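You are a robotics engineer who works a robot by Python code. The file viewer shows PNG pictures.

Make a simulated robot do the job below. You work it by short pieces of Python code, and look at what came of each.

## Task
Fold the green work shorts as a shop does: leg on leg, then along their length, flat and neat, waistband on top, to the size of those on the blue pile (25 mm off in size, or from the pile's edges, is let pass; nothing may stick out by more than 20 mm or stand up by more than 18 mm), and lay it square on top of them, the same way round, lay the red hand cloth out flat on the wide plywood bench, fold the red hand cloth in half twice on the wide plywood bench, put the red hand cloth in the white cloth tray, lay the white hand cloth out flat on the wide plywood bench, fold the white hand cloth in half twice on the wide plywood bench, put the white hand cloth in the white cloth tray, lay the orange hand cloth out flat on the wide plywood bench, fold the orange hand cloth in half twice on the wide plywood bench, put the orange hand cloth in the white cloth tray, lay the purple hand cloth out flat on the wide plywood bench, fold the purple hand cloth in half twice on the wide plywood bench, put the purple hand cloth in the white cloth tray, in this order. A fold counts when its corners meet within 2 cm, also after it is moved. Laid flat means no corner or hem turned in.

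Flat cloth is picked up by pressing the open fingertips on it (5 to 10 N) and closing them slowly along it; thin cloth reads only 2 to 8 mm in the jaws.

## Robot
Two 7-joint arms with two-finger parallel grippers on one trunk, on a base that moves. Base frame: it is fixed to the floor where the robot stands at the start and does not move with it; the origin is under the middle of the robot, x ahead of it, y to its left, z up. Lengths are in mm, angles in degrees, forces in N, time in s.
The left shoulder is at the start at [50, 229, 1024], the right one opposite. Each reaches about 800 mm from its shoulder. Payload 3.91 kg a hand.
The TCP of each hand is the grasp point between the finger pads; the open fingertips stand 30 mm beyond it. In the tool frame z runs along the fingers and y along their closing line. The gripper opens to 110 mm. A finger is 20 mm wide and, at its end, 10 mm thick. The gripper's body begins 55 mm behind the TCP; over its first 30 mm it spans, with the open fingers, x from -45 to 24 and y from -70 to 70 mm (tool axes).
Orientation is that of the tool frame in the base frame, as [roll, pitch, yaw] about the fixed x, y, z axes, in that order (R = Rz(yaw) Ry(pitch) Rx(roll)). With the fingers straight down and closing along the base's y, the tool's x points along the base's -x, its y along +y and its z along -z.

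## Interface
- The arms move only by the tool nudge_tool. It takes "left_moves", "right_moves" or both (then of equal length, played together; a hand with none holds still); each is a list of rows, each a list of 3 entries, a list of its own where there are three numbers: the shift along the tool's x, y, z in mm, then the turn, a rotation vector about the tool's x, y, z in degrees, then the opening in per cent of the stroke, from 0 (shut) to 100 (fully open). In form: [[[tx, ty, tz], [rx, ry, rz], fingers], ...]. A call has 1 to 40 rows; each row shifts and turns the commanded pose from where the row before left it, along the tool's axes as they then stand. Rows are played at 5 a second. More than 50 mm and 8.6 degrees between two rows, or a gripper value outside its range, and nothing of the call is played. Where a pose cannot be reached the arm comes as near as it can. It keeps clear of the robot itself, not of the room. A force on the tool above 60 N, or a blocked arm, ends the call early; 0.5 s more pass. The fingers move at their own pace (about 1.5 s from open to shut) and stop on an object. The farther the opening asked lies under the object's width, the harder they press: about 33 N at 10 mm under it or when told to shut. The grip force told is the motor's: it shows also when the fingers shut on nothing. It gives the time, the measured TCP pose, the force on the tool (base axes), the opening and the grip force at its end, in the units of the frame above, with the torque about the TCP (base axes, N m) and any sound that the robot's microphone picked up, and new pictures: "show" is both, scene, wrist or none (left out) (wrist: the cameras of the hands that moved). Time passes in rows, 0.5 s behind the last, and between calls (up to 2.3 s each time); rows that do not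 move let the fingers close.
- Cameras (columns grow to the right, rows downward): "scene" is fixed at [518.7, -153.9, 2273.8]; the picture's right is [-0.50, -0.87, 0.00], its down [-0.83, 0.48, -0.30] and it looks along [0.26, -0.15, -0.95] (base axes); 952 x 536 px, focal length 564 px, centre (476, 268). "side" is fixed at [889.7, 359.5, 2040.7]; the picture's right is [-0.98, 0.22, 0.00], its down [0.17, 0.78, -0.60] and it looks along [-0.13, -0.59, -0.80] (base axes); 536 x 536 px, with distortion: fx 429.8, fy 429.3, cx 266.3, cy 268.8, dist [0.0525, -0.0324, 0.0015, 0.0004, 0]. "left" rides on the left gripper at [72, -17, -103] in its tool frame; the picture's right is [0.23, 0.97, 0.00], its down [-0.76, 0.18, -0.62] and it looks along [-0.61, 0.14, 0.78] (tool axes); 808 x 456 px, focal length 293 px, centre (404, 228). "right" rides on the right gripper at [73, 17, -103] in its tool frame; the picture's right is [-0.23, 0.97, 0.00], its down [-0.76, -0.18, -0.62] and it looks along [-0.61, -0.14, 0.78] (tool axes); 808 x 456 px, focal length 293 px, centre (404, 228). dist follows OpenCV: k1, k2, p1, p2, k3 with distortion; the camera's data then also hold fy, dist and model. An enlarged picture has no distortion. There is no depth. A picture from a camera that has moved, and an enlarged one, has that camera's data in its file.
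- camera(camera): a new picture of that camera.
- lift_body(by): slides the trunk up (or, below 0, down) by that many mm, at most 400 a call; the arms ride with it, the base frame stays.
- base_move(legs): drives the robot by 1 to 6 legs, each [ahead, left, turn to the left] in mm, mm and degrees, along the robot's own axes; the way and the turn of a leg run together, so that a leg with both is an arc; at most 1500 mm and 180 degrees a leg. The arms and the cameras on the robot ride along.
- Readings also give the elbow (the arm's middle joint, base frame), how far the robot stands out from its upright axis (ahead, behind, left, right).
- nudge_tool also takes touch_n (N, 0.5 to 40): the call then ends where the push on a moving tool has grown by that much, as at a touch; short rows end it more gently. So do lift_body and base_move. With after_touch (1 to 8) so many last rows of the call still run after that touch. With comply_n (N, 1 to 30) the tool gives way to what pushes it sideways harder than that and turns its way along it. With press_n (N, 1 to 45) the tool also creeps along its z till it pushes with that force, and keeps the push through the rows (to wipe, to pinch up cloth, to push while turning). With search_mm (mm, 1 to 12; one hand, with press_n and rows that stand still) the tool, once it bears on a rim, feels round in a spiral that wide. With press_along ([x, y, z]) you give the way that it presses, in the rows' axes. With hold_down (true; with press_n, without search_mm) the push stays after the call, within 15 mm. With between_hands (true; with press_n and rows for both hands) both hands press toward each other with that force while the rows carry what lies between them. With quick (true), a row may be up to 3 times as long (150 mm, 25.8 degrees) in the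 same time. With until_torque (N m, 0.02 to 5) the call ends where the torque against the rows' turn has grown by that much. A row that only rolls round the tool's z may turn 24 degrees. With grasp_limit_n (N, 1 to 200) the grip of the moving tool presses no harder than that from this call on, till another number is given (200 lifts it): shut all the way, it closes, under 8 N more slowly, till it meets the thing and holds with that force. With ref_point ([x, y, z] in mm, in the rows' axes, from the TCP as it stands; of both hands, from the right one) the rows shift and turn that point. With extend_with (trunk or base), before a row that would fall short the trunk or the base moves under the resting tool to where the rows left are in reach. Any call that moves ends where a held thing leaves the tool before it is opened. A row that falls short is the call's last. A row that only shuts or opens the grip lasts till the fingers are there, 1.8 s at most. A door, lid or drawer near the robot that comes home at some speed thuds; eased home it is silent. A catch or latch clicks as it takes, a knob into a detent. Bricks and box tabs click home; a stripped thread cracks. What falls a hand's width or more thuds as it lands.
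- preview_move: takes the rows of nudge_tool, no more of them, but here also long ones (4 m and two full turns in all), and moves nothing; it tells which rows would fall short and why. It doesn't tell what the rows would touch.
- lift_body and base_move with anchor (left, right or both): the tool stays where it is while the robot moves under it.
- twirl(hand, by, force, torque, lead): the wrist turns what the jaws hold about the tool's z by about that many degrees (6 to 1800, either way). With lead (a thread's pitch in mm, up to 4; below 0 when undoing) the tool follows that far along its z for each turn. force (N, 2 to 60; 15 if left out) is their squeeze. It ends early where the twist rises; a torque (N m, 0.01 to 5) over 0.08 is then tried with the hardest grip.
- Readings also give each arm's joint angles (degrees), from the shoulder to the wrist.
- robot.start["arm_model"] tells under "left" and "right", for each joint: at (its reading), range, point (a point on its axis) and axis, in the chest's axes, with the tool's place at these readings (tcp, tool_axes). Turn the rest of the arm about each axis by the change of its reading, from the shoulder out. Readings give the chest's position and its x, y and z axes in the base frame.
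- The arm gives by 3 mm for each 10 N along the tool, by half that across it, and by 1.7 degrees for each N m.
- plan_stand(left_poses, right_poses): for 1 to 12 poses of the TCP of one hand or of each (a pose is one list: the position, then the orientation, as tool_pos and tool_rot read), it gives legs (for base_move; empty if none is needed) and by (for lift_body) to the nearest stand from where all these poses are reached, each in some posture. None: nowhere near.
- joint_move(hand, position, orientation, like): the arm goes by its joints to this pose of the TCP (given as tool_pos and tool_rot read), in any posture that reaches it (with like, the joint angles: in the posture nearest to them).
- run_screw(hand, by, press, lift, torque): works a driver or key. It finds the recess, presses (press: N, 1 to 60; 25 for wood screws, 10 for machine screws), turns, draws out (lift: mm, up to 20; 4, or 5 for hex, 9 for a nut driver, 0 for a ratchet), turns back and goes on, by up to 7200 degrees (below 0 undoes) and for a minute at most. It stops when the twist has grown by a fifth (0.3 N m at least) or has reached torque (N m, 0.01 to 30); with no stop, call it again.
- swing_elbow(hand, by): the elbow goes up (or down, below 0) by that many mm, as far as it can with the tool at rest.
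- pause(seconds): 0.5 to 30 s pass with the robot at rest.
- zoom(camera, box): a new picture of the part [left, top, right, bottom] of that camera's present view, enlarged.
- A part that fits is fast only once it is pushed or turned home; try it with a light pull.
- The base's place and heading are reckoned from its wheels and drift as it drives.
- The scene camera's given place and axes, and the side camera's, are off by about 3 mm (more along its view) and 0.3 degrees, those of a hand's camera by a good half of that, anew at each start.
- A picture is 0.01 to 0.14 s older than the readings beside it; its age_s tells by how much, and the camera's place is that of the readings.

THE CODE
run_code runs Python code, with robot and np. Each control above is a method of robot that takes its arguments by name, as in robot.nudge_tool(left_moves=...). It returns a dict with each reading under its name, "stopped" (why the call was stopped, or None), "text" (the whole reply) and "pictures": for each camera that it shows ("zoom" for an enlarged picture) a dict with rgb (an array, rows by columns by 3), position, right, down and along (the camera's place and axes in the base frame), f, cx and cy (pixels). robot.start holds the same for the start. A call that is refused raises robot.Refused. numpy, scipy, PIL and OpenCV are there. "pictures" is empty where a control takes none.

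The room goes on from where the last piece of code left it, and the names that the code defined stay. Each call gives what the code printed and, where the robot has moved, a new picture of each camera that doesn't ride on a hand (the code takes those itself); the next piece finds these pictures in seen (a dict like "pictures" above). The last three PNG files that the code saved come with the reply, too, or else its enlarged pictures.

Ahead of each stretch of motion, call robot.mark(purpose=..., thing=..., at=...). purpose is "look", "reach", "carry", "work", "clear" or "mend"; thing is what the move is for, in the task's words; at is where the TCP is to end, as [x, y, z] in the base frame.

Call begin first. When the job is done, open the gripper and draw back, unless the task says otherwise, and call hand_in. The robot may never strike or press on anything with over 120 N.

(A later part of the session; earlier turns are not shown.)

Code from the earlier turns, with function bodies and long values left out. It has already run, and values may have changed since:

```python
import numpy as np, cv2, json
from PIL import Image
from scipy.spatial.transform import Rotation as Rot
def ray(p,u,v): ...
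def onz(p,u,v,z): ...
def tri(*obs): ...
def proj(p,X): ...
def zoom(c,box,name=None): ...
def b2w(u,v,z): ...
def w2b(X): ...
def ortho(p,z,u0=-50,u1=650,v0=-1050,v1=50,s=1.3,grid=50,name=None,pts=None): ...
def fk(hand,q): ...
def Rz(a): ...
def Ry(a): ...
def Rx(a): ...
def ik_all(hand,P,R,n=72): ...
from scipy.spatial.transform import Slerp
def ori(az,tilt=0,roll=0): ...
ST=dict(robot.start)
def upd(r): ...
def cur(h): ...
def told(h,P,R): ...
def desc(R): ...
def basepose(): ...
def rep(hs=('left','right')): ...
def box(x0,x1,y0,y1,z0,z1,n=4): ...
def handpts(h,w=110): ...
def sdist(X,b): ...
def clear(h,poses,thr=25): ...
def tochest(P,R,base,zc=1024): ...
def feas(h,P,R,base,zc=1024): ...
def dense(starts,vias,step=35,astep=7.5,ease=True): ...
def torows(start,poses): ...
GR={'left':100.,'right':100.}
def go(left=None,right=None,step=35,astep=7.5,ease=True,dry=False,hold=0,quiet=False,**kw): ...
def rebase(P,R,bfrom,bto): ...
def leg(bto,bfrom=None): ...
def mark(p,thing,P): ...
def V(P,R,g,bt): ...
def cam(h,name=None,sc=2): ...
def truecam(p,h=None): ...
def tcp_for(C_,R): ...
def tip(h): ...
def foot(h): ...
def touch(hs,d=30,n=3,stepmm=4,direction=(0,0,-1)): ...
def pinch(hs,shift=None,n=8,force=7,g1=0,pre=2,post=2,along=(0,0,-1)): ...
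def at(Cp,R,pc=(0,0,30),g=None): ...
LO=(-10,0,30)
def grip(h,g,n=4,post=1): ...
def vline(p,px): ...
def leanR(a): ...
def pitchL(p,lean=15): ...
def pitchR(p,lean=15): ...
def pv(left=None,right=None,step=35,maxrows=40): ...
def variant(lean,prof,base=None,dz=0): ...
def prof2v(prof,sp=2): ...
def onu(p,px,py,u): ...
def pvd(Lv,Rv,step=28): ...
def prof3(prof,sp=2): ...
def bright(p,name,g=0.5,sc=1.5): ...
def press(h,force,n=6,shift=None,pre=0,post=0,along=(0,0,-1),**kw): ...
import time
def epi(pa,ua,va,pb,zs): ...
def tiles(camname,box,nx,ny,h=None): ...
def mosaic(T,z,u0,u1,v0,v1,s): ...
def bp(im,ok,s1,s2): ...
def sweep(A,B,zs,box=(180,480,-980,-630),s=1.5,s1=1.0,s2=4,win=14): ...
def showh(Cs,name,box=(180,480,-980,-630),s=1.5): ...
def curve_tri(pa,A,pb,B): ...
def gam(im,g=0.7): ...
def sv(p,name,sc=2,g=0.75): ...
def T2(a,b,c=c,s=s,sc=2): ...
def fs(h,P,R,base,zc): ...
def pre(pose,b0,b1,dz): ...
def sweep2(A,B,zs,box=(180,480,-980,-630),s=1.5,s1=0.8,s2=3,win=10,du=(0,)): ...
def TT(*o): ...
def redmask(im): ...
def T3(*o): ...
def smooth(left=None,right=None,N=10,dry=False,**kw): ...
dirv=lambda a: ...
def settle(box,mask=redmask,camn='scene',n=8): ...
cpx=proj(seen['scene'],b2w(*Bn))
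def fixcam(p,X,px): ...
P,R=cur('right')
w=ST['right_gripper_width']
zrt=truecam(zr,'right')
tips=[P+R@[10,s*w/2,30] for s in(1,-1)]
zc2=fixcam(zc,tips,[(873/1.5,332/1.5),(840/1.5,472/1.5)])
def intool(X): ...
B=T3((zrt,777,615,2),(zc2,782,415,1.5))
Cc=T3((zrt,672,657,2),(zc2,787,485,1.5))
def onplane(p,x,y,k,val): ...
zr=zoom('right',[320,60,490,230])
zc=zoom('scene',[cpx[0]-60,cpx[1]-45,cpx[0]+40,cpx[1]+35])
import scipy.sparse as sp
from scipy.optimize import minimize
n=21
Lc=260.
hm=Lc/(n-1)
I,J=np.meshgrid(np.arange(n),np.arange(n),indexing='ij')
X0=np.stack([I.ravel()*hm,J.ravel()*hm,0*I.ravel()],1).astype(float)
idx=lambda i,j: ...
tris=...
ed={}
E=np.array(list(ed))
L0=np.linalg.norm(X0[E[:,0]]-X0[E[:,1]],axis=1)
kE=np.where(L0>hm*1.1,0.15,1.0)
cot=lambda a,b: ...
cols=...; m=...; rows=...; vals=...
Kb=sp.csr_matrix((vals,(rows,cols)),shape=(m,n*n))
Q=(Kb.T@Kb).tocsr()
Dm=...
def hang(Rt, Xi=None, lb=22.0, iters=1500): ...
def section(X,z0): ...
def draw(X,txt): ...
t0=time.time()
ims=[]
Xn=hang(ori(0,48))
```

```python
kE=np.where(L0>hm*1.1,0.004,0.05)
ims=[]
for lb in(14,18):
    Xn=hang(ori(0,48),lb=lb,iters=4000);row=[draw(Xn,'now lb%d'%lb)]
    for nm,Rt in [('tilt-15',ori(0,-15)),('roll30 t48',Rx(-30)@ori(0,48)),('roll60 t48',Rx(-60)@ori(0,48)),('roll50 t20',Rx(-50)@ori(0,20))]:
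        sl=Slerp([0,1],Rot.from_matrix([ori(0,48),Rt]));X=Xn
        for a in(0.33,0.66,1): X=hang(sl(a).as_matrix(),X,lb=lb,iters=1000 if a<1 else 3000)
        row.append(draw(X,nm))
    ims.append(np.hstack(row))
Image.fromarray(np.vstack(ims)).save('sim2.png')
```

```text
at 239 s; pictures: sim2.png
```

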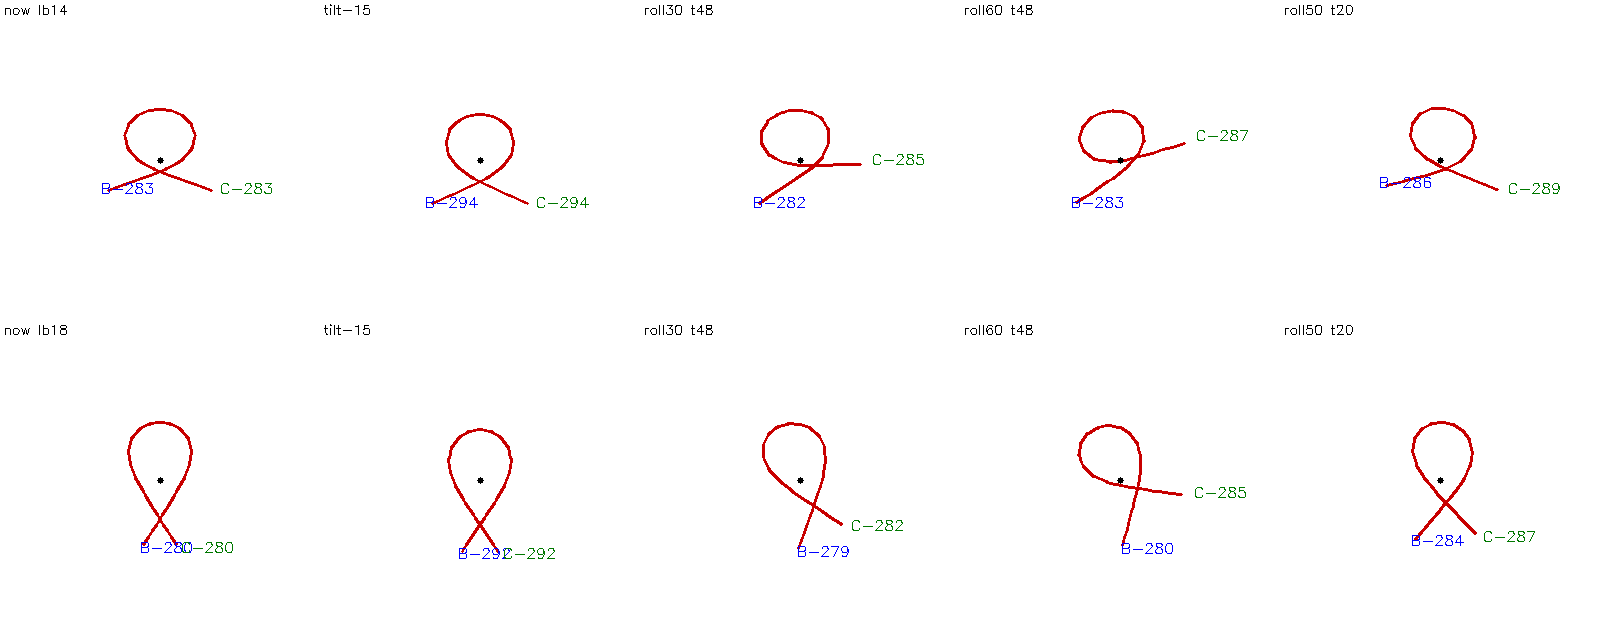

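```python
r=upd(robot.nudge_tool(right_moves=[[[-1,-0.5,7],[0,0,0],11.3],[[-1,-0.5,7],[0,0,0],11.3]]));rep(['right'])
zr=zoom('right',[320,60,490,230]);sv(zr,'zr.png')
zc=zoom('scene',[cpx[0]-60,cpx[1]-45,cpx[0]+40,cpx[1]+35]);sv(zc,'zc.png',1.5)
```

```text
t 239.5 stopped None base [-270.3 -228.8    0.6] chest z 1200.5
  right [ 203.5 -149.5 1112.5] [61.9 79.9 -0.1] w 12.0 gf 0.1 F [-0.3  0.7  0.7] q [  66.   29.  -73.  112. -146.   28.   37.] elb [  38. -590. 1090.]
at 240 s; pictures: scene, side, zr.png, zc.png
```

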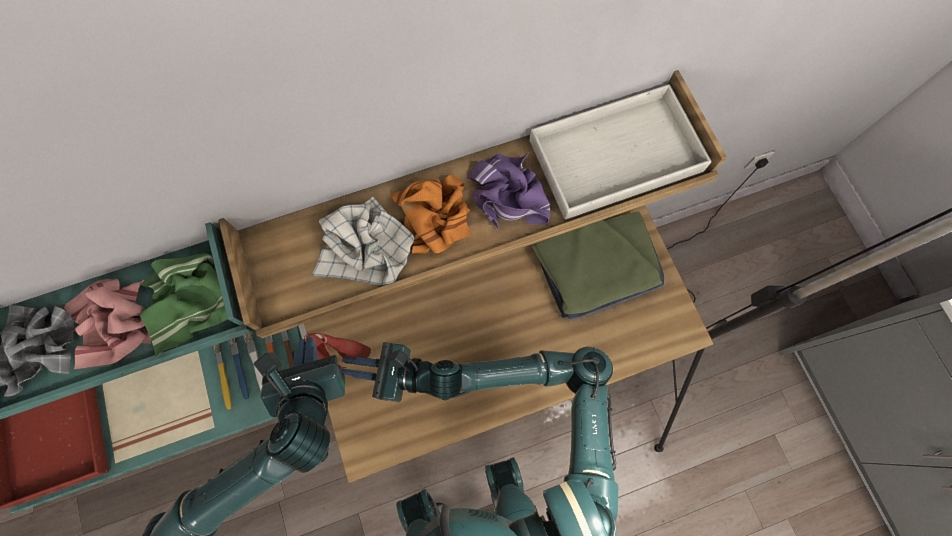

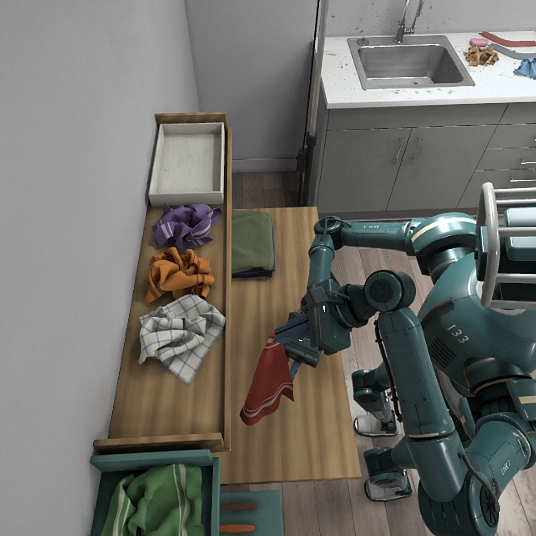

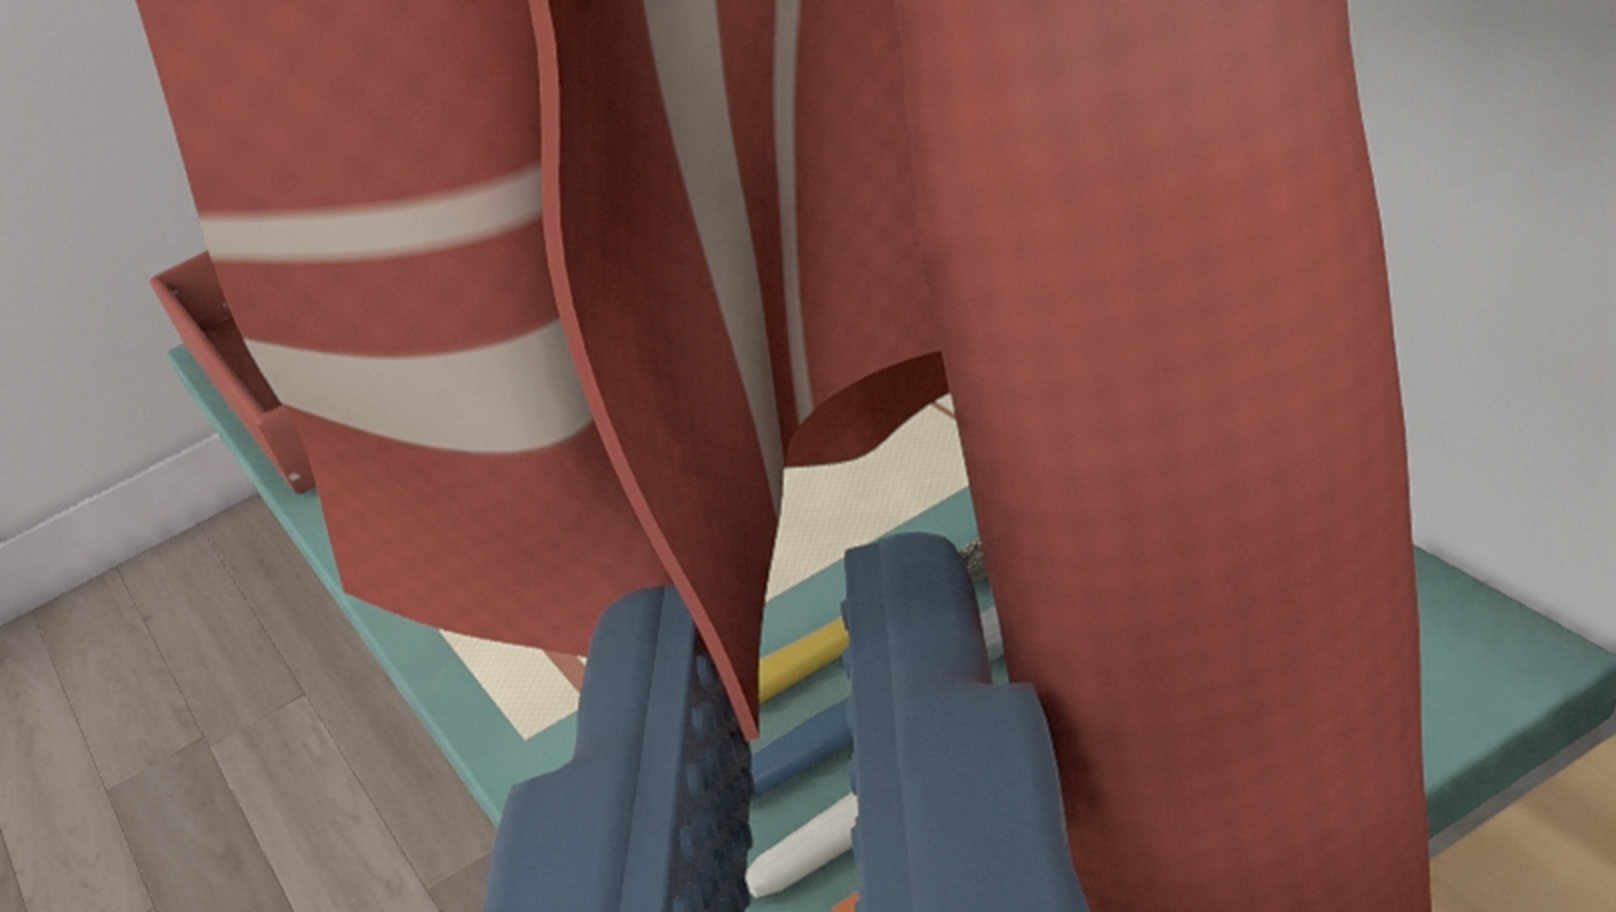

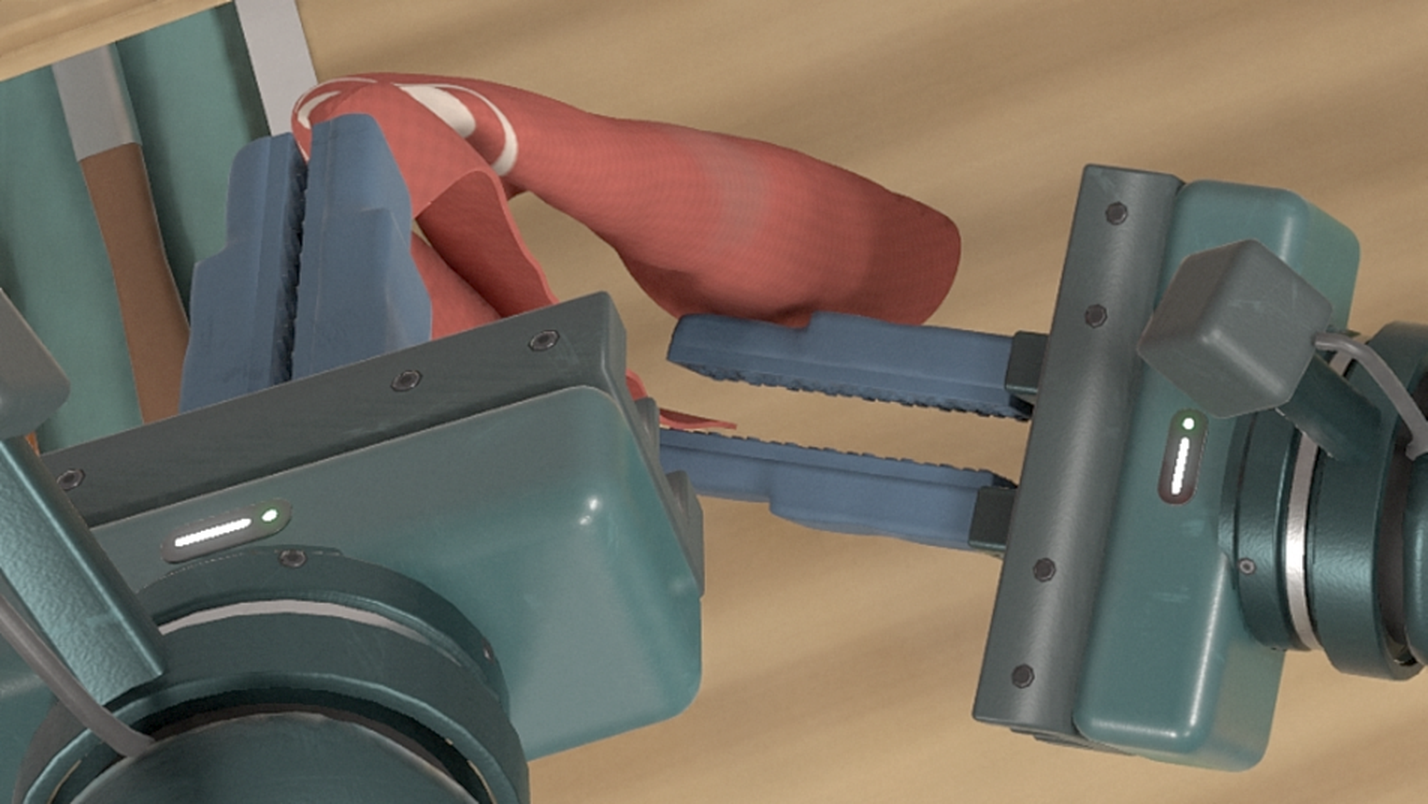

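```python
P,R=cur('right');zrt=truecam(zr,'right');print([onplane(zrt,752/2,738/2,1,y) for y in(-5,-4,-3)])
tips=[P+R@[10,s*6,30] for s in(1,-1)];zc2=fixcam(zc,tips[:1],[(668/1.5,359/1.5)]);print(intool(T3((zrt,752,738,2),(zc2,738,426,1.5))[0]))
r=upd(robot.nudge_tool(right_moves=[[[3,-1,3],[0,0,0],11.3],[[2,-1.5,2],[0,0,0],11.3],[[0,-2,0],[0,0,0],0],[[0,-1,0],[0,0,0],0],[[0,0,0],[0,0,0],0]]));GR['right']=0;rep(['right'])
zr=zoom('right',[320,60,490,230]);sv(zr,'zr.png')
zc=zoom('scene',[cpx[0]-60,cpx[1]-45,cpx[0]+40,cpx[1]+35]);sv(zc,'zc.png',1.5)
```

```text
[array([ 2.1, -5. , 12.5]), array([ 5.5, -4. ,  7.1]), array([ 8.8, -3. ,  1.6])]
shift px [-4.8 -8.9]
[ 0.  -5.1 16.2]
t 241.0 stopped None base [-270.3 -228.8    0.6] chest z 1200.5
  right [ 201.6 -141.7 1116.8] [62.  79.9 -0. ] w 1.8 gf 32.9 F [-0.3  0.6  0.5] q [  66.   28.  -72.  112. -146.   29.   38.] elb [  42. -582. 1089.]
at 242 s; pictures: scene, side, zr.png, zc.png
```

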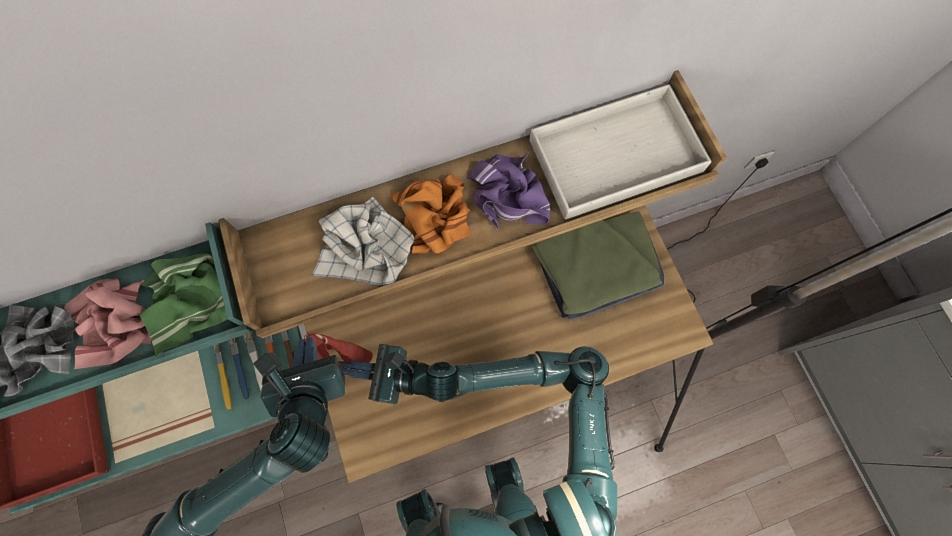

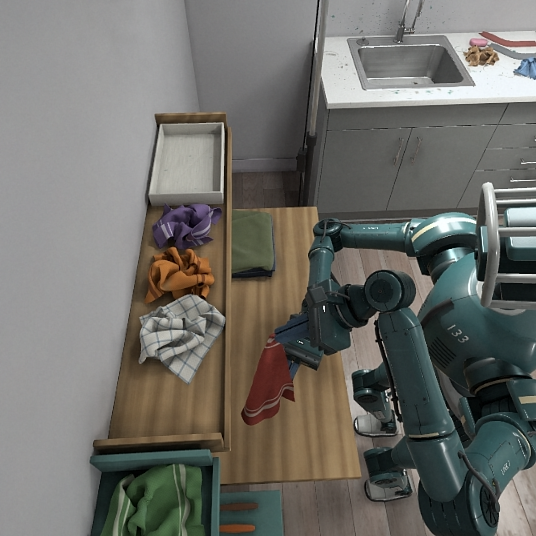

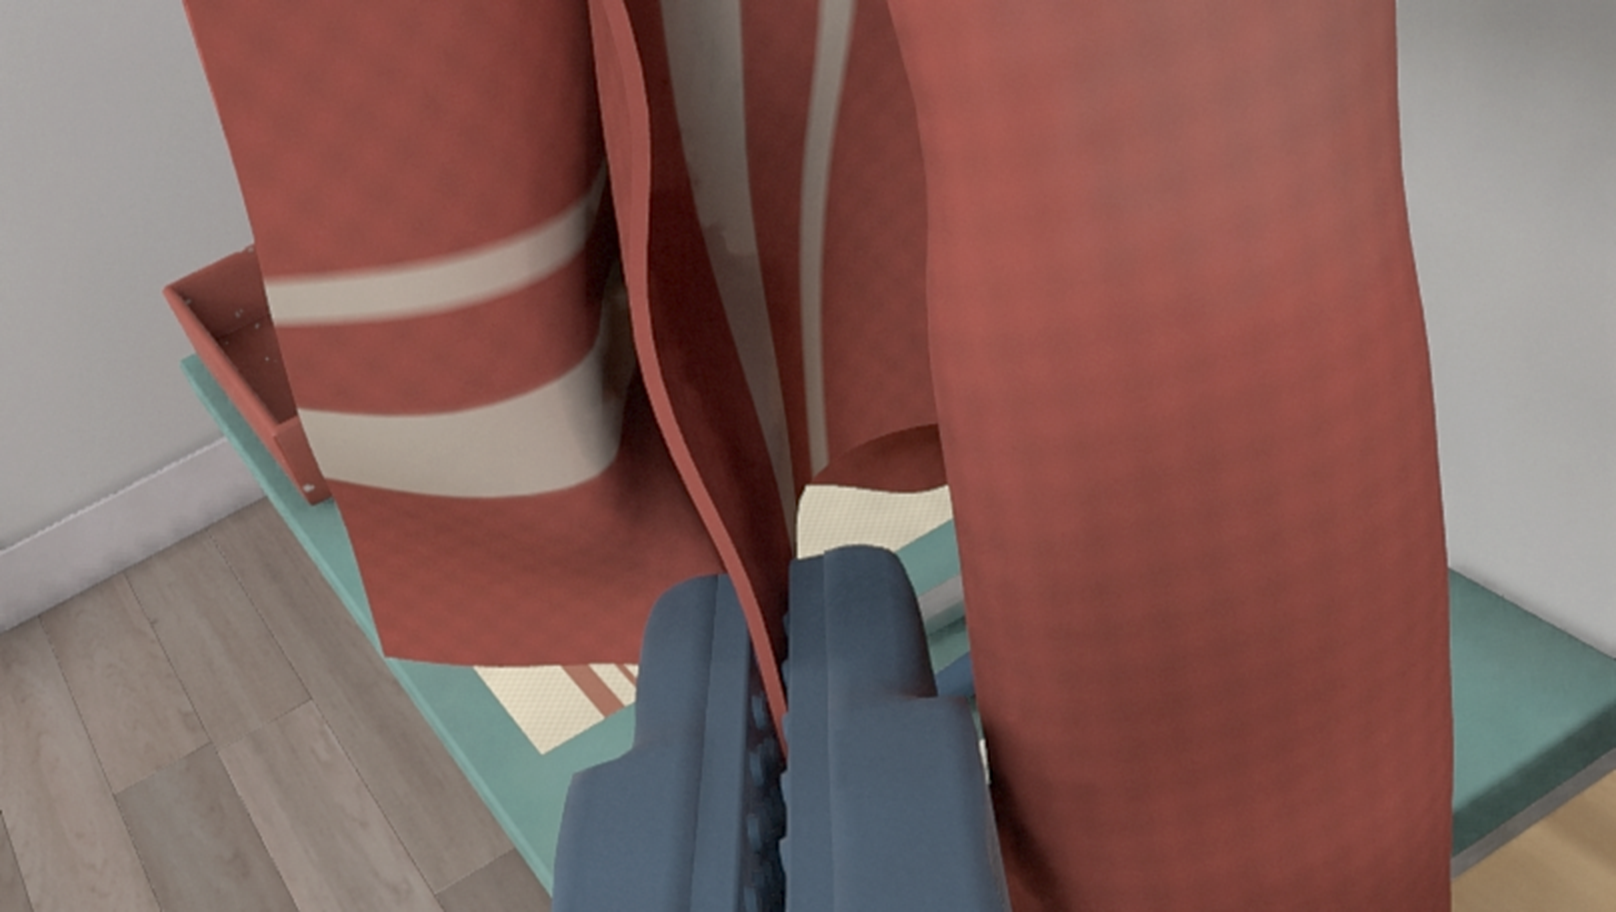

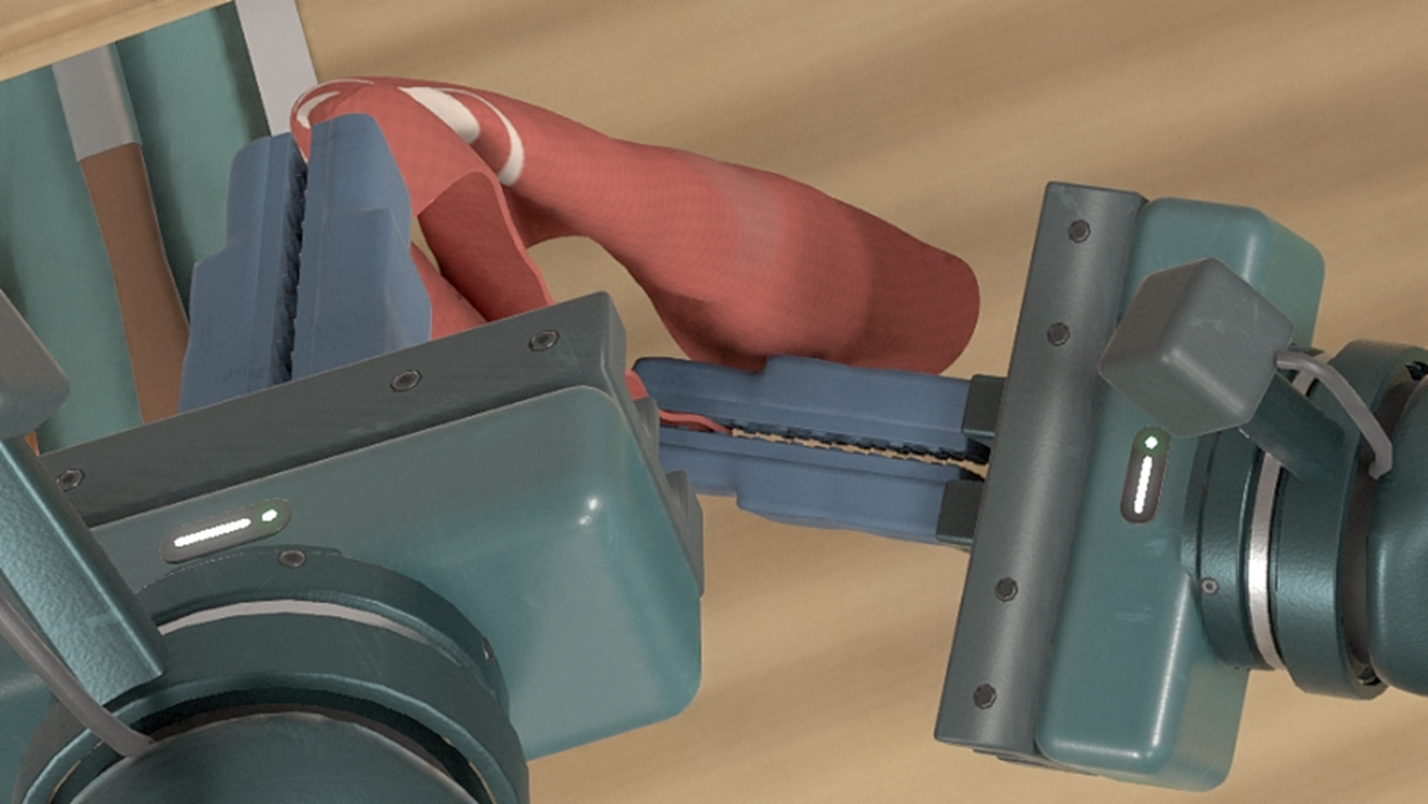

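```python
GB=(0,0,22)
PA=cur('left')[0]+cur('left')[1]@LO;PB=cur('right')[0]+cur('right')[1]@np.array(GB);print(PA,PB,np.linalg.norm(PA-PB))
Lv=[];Rv=[]
for a,mid,Ls,RL_,RR_ in [(25,(208,-165,1225),222,ori(-10,46),ori(52,72,-22)),(55,(205,-205,1185),222,ori(-22,42),ori(35,58,-55)),(90,(200,-250,1130),226,ori(-35,38),ori(15,45,-90))]:
    dd=np.array([0,np.sin(np.radians(a)),np.cos(np.radians(a))])*Ls/2
    Lv.append(at(np.array(mid)+dd,RL_,LO));Rv.append(at(np.array(mid)-dd,RR_,GB))
D=go(Lv,Rv,dry=True)
print([round(np.linalg.norm(l[0]+l[1]@LO-r_[0]-r_[1]@np.array(GB))) for l,r_ in zip(D['left'],D['right'])])
mark('work','red hand cloth',Rv[-1][0])
r=go(Lv,Rv)
pr=cam('right','r.png');pl=cam('left','l.png');sv(zoom('side',[240,290,360,410]),'zs.png')
```

```text
[ 214.8 -124.6 1349.7] [ 211.8 -122.6 1112.9] 236.77231937402092
rows 13 {'left': {}, 'right': {}}
every row is in reach
[234, 227, 223, 222, 223, 222, 221, 222, 222, 222, 221, 224, 226]
{"left joints allow a turn about the tool's z of": [210.0, -130.0], "right joints allow a turn about the tool's z of": [200.0, -160.0]}
t 245.1 stopped None base [-270.4 -228.9    0.6] chest z 1201.6
  left [ 192.  -131.5 1158.8] [-34.6  38.1   0.4] w 1.9 gf 33.1 F [-0.5 -0.5 -1.4] q [100.  49. -81. 120. -99.  71.  39.] elb [ -10.  224. 1244.]
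  right [ 184.1 -366.4 1146.5] [ 14.7  45.  -90.4] w 1.8 gf 33.0 F [-0.   0.6  0.2] q [ 106.   50.  -90.  130. -116.   75.  -20.] elb [ -14. -682. 1260.]
at 248 s; pictures: scene, side, r.png, l.png, zs.png
```

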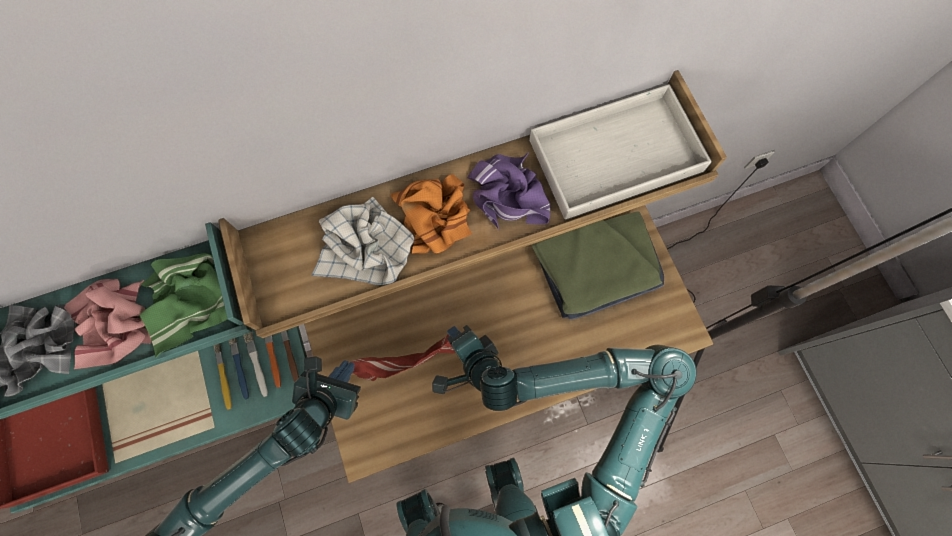

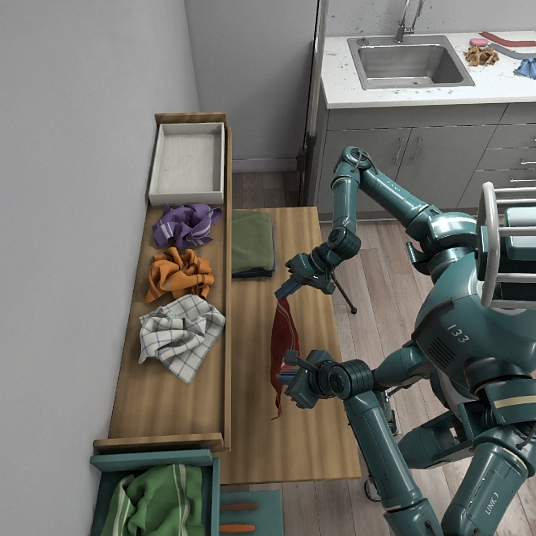

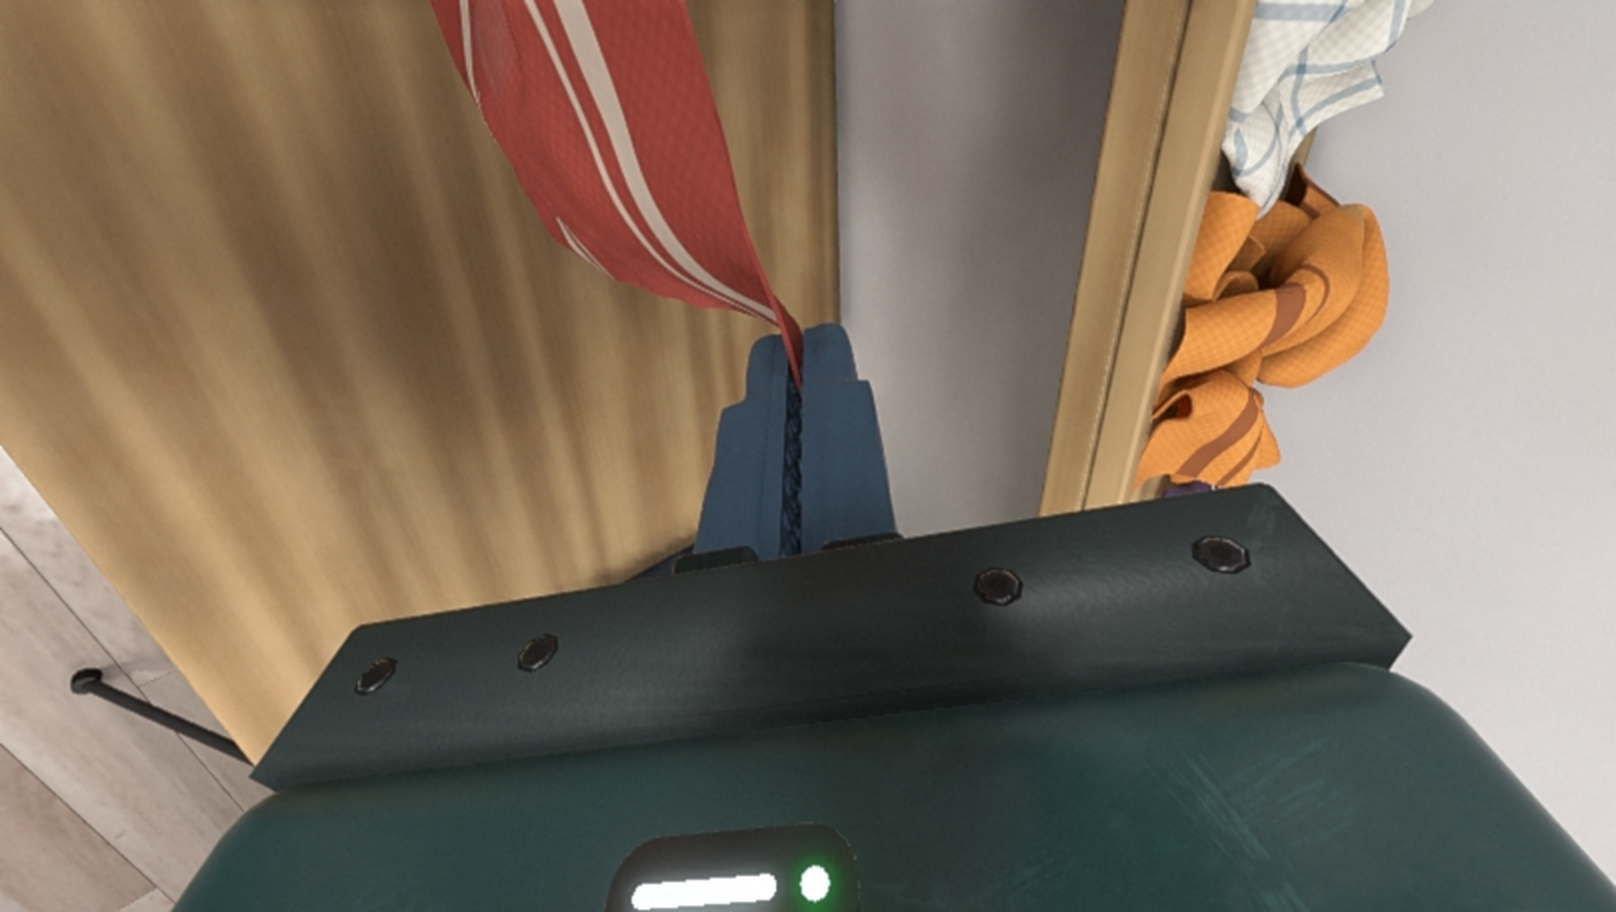

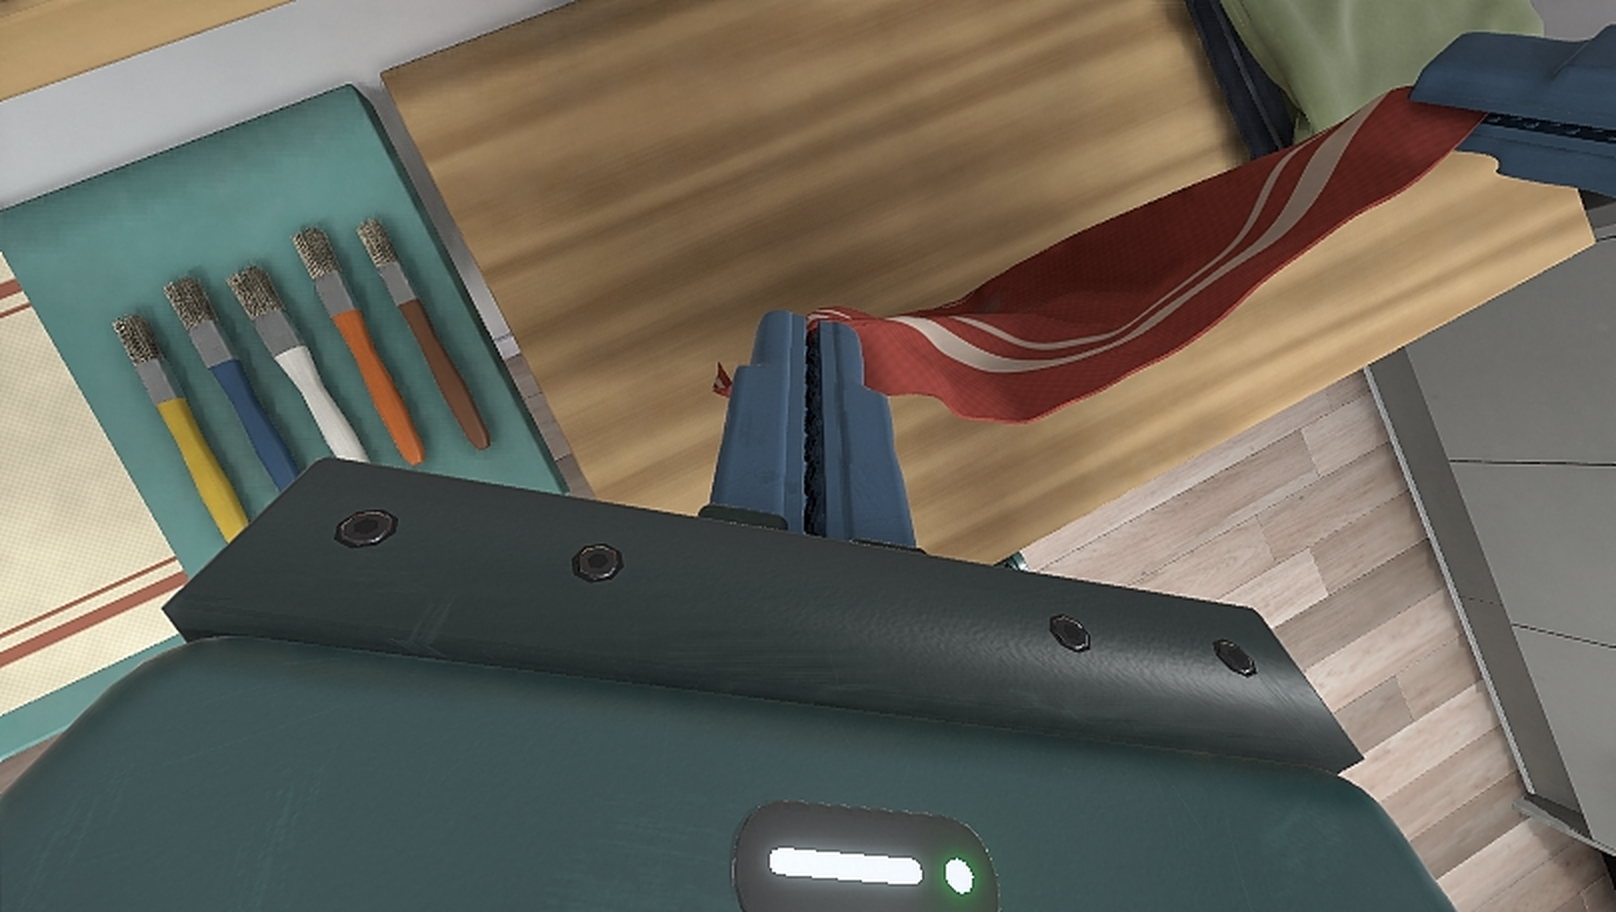

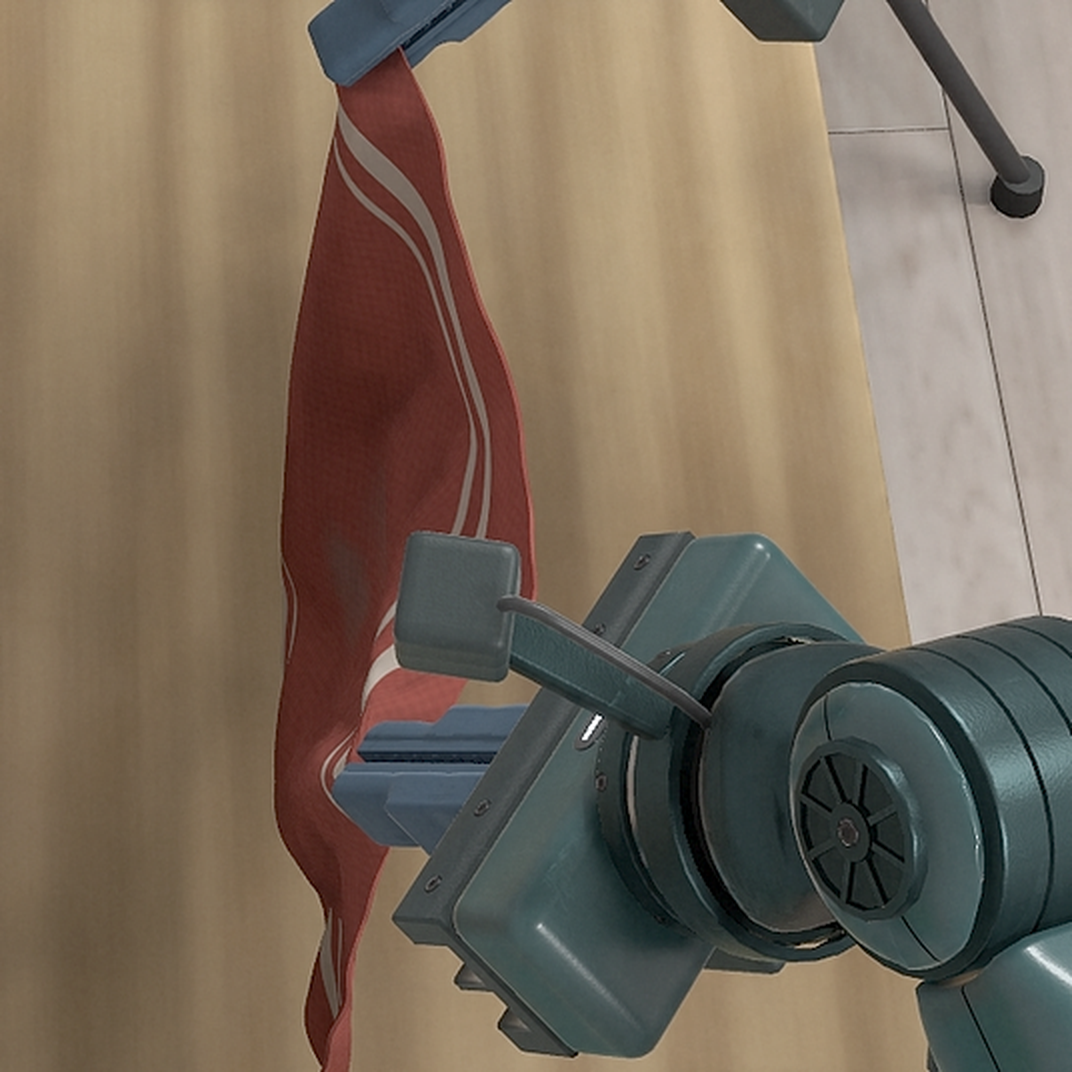

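```python
def laypath(pts,vL,vR,RLs,RRs,pcL=LO,pcR=GB,dzL=0,dzR=0):
    return [at((u,vL,z+dzL),RL_,pcL) for (u,z),RL_ in zip(pts,RLs)],[at((u,vR,z+dzR),RR_,pcR) for (u,z),RR_ in zip(pts,RRs)]
pts=[(275,1095),(326,1066),(312,1040),(200,945),(85,845),(48,812)]
RLs=[ori(-28,50),ori(-22,60),ori(-22,58),ori(-24,50),ori(-25,44),ori(-25,42)]
RRs=[ori(12,54,-90),ori(10,60,-90),ori(10,56,-90),ori(8,42,-90),ori(6,30,-90),ori(5,28,-90)]
Lv,Rv=laypath(pts,-132,-367,RLs,RRs)
Lv[-1]=at((52,-132,805),RLs[-1],LO);Rv[-1]=at((45,-367,813),RRs[-1],GB)
D=go(Lv,Rv,step=[30,25,25,32,32,16],dry=True)
```

```text
rows 21 {'left': {('body', 'shelf'): (20, 5), ('body', 'lip'): (20, 5), ('fing', 'bench'): (5, 20)}, 'right': {('body', 'shelf'): (21, 5), ('body', 'lip'): (17, 5), ('fing', 'bench'): (1, 20)}}
left hand would fall short: row 14, 15, 16, 17, 18, 19, 20 (row 14: joint 5 at its end (1 is at the shoulder); short by 6.0 mm and 0.0 degrees; another posture of the arm reaches the last pose; with extend_with the robot looks for a place from which the rows are in reach)
at 249 s; pictures: scene, side
```

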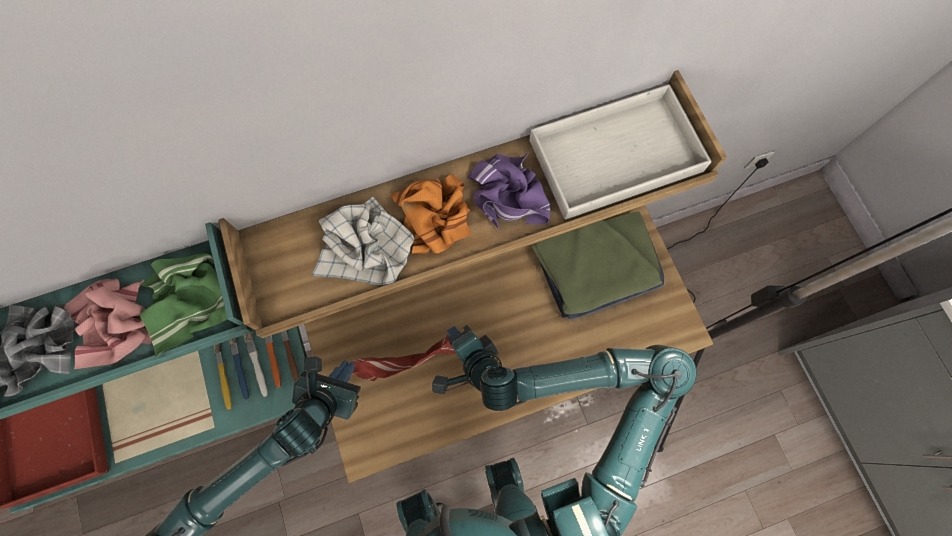

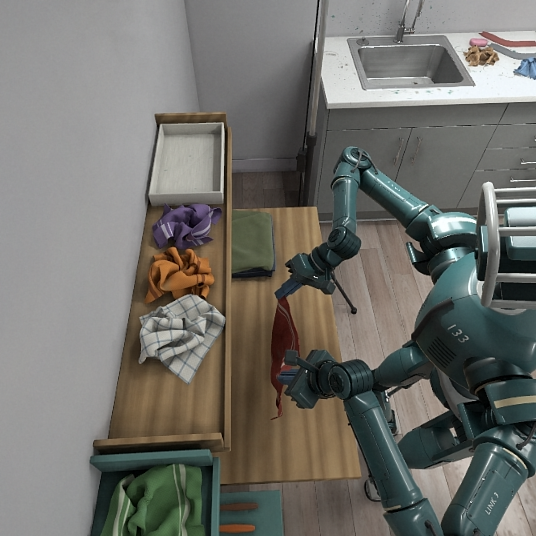

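```python
RLs=[ori(-28,50),ori(-24,60),ori(-25,56),ori(-28,42),ori(-30,30),ori(-30,27)]
Lv,Rv=laypath(pts,-132,-367,RLs,RRs)
Lv[-1]=at((52,-132,806),RLs[-1],LO);Rv[-1]=at((45,-367,815),RRs[-1],GB)
D=go(Lv,Rv,step=[30,25,25,32,32,16],dry=True)
```

```text
rows 20 {'left': {('body', 'shelf'): (17, 5), ('body', 'lip'): (17, 5), ('fing', 'bench'): (6, 19)}, 'right': {('body', 'shelf'): (19, 5), ('body', 'lip'): (17, 5), ('fing', 'bench'): (3, 19)}}
every row is in reach
at 249 s; pictures: scene, side
```

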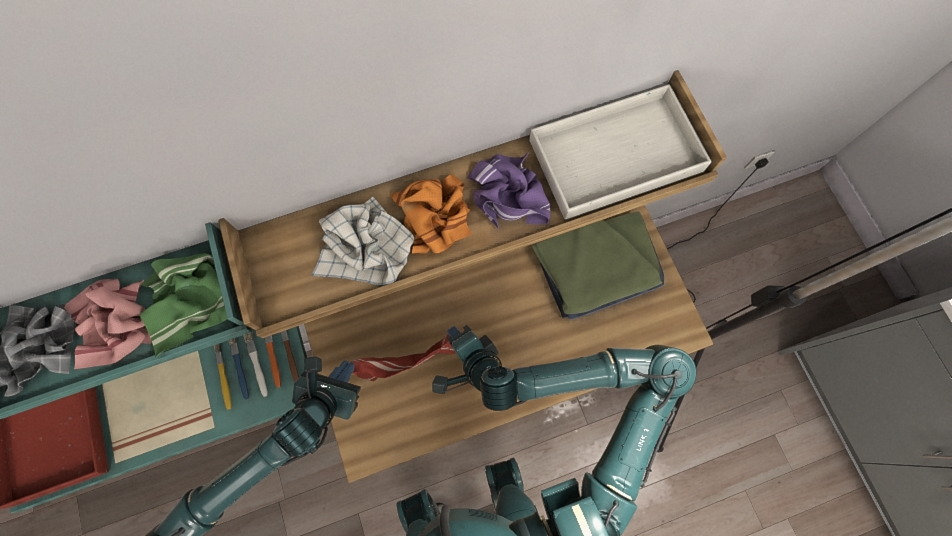

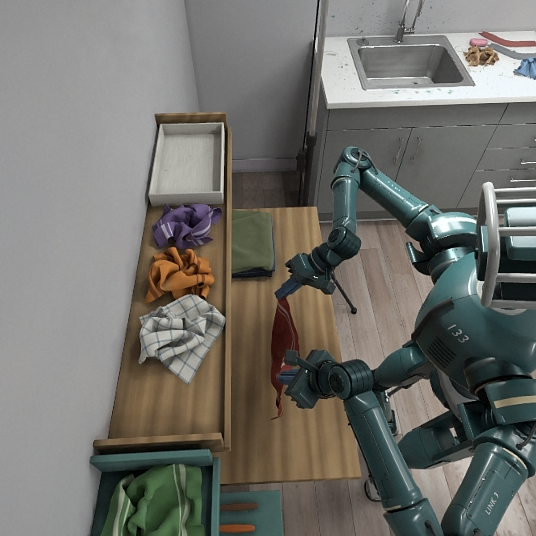

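```python
mark('carry','red hand cloth',Rv[-1][0])
r=go(Lv,Rv,step=[30,25,25,32,32,16])
pr=cam('right','r.png');pl=cam('left','l.png');sv(zoom('scene',[310,290,490,470]),'zc.png',1.5)
```

```text
{"left joints allow a turn about the tool's z of": [280.0, -150.0], "right joints allow a turn about the tool's z of": [160.0, -220.0]}
t 253.4 stopped None base [-270.3 -228.8    0.6] chest z 1200.8
  left [  47.5 -130.2  837.7] [-30.   26.9  -0.2] w 1.9 gf 33.0 F [-0.2  0.2 -1.1] q [  59.   48. -105.  132. -157.   66.   69.] elb [ -35.  219. 1083.]
  right [  34.7 -367.   834.4] [  5.2  27.9 -89.8] w 1.8 gf 33.3 F [0.3 0.2 0.1] q [  64.   42. -115.  134. -163.   81.   13.] elb [  -4. -650. 1087.]
at 253 s; pictures: scene, side, r.png, l.png, zc.png
```

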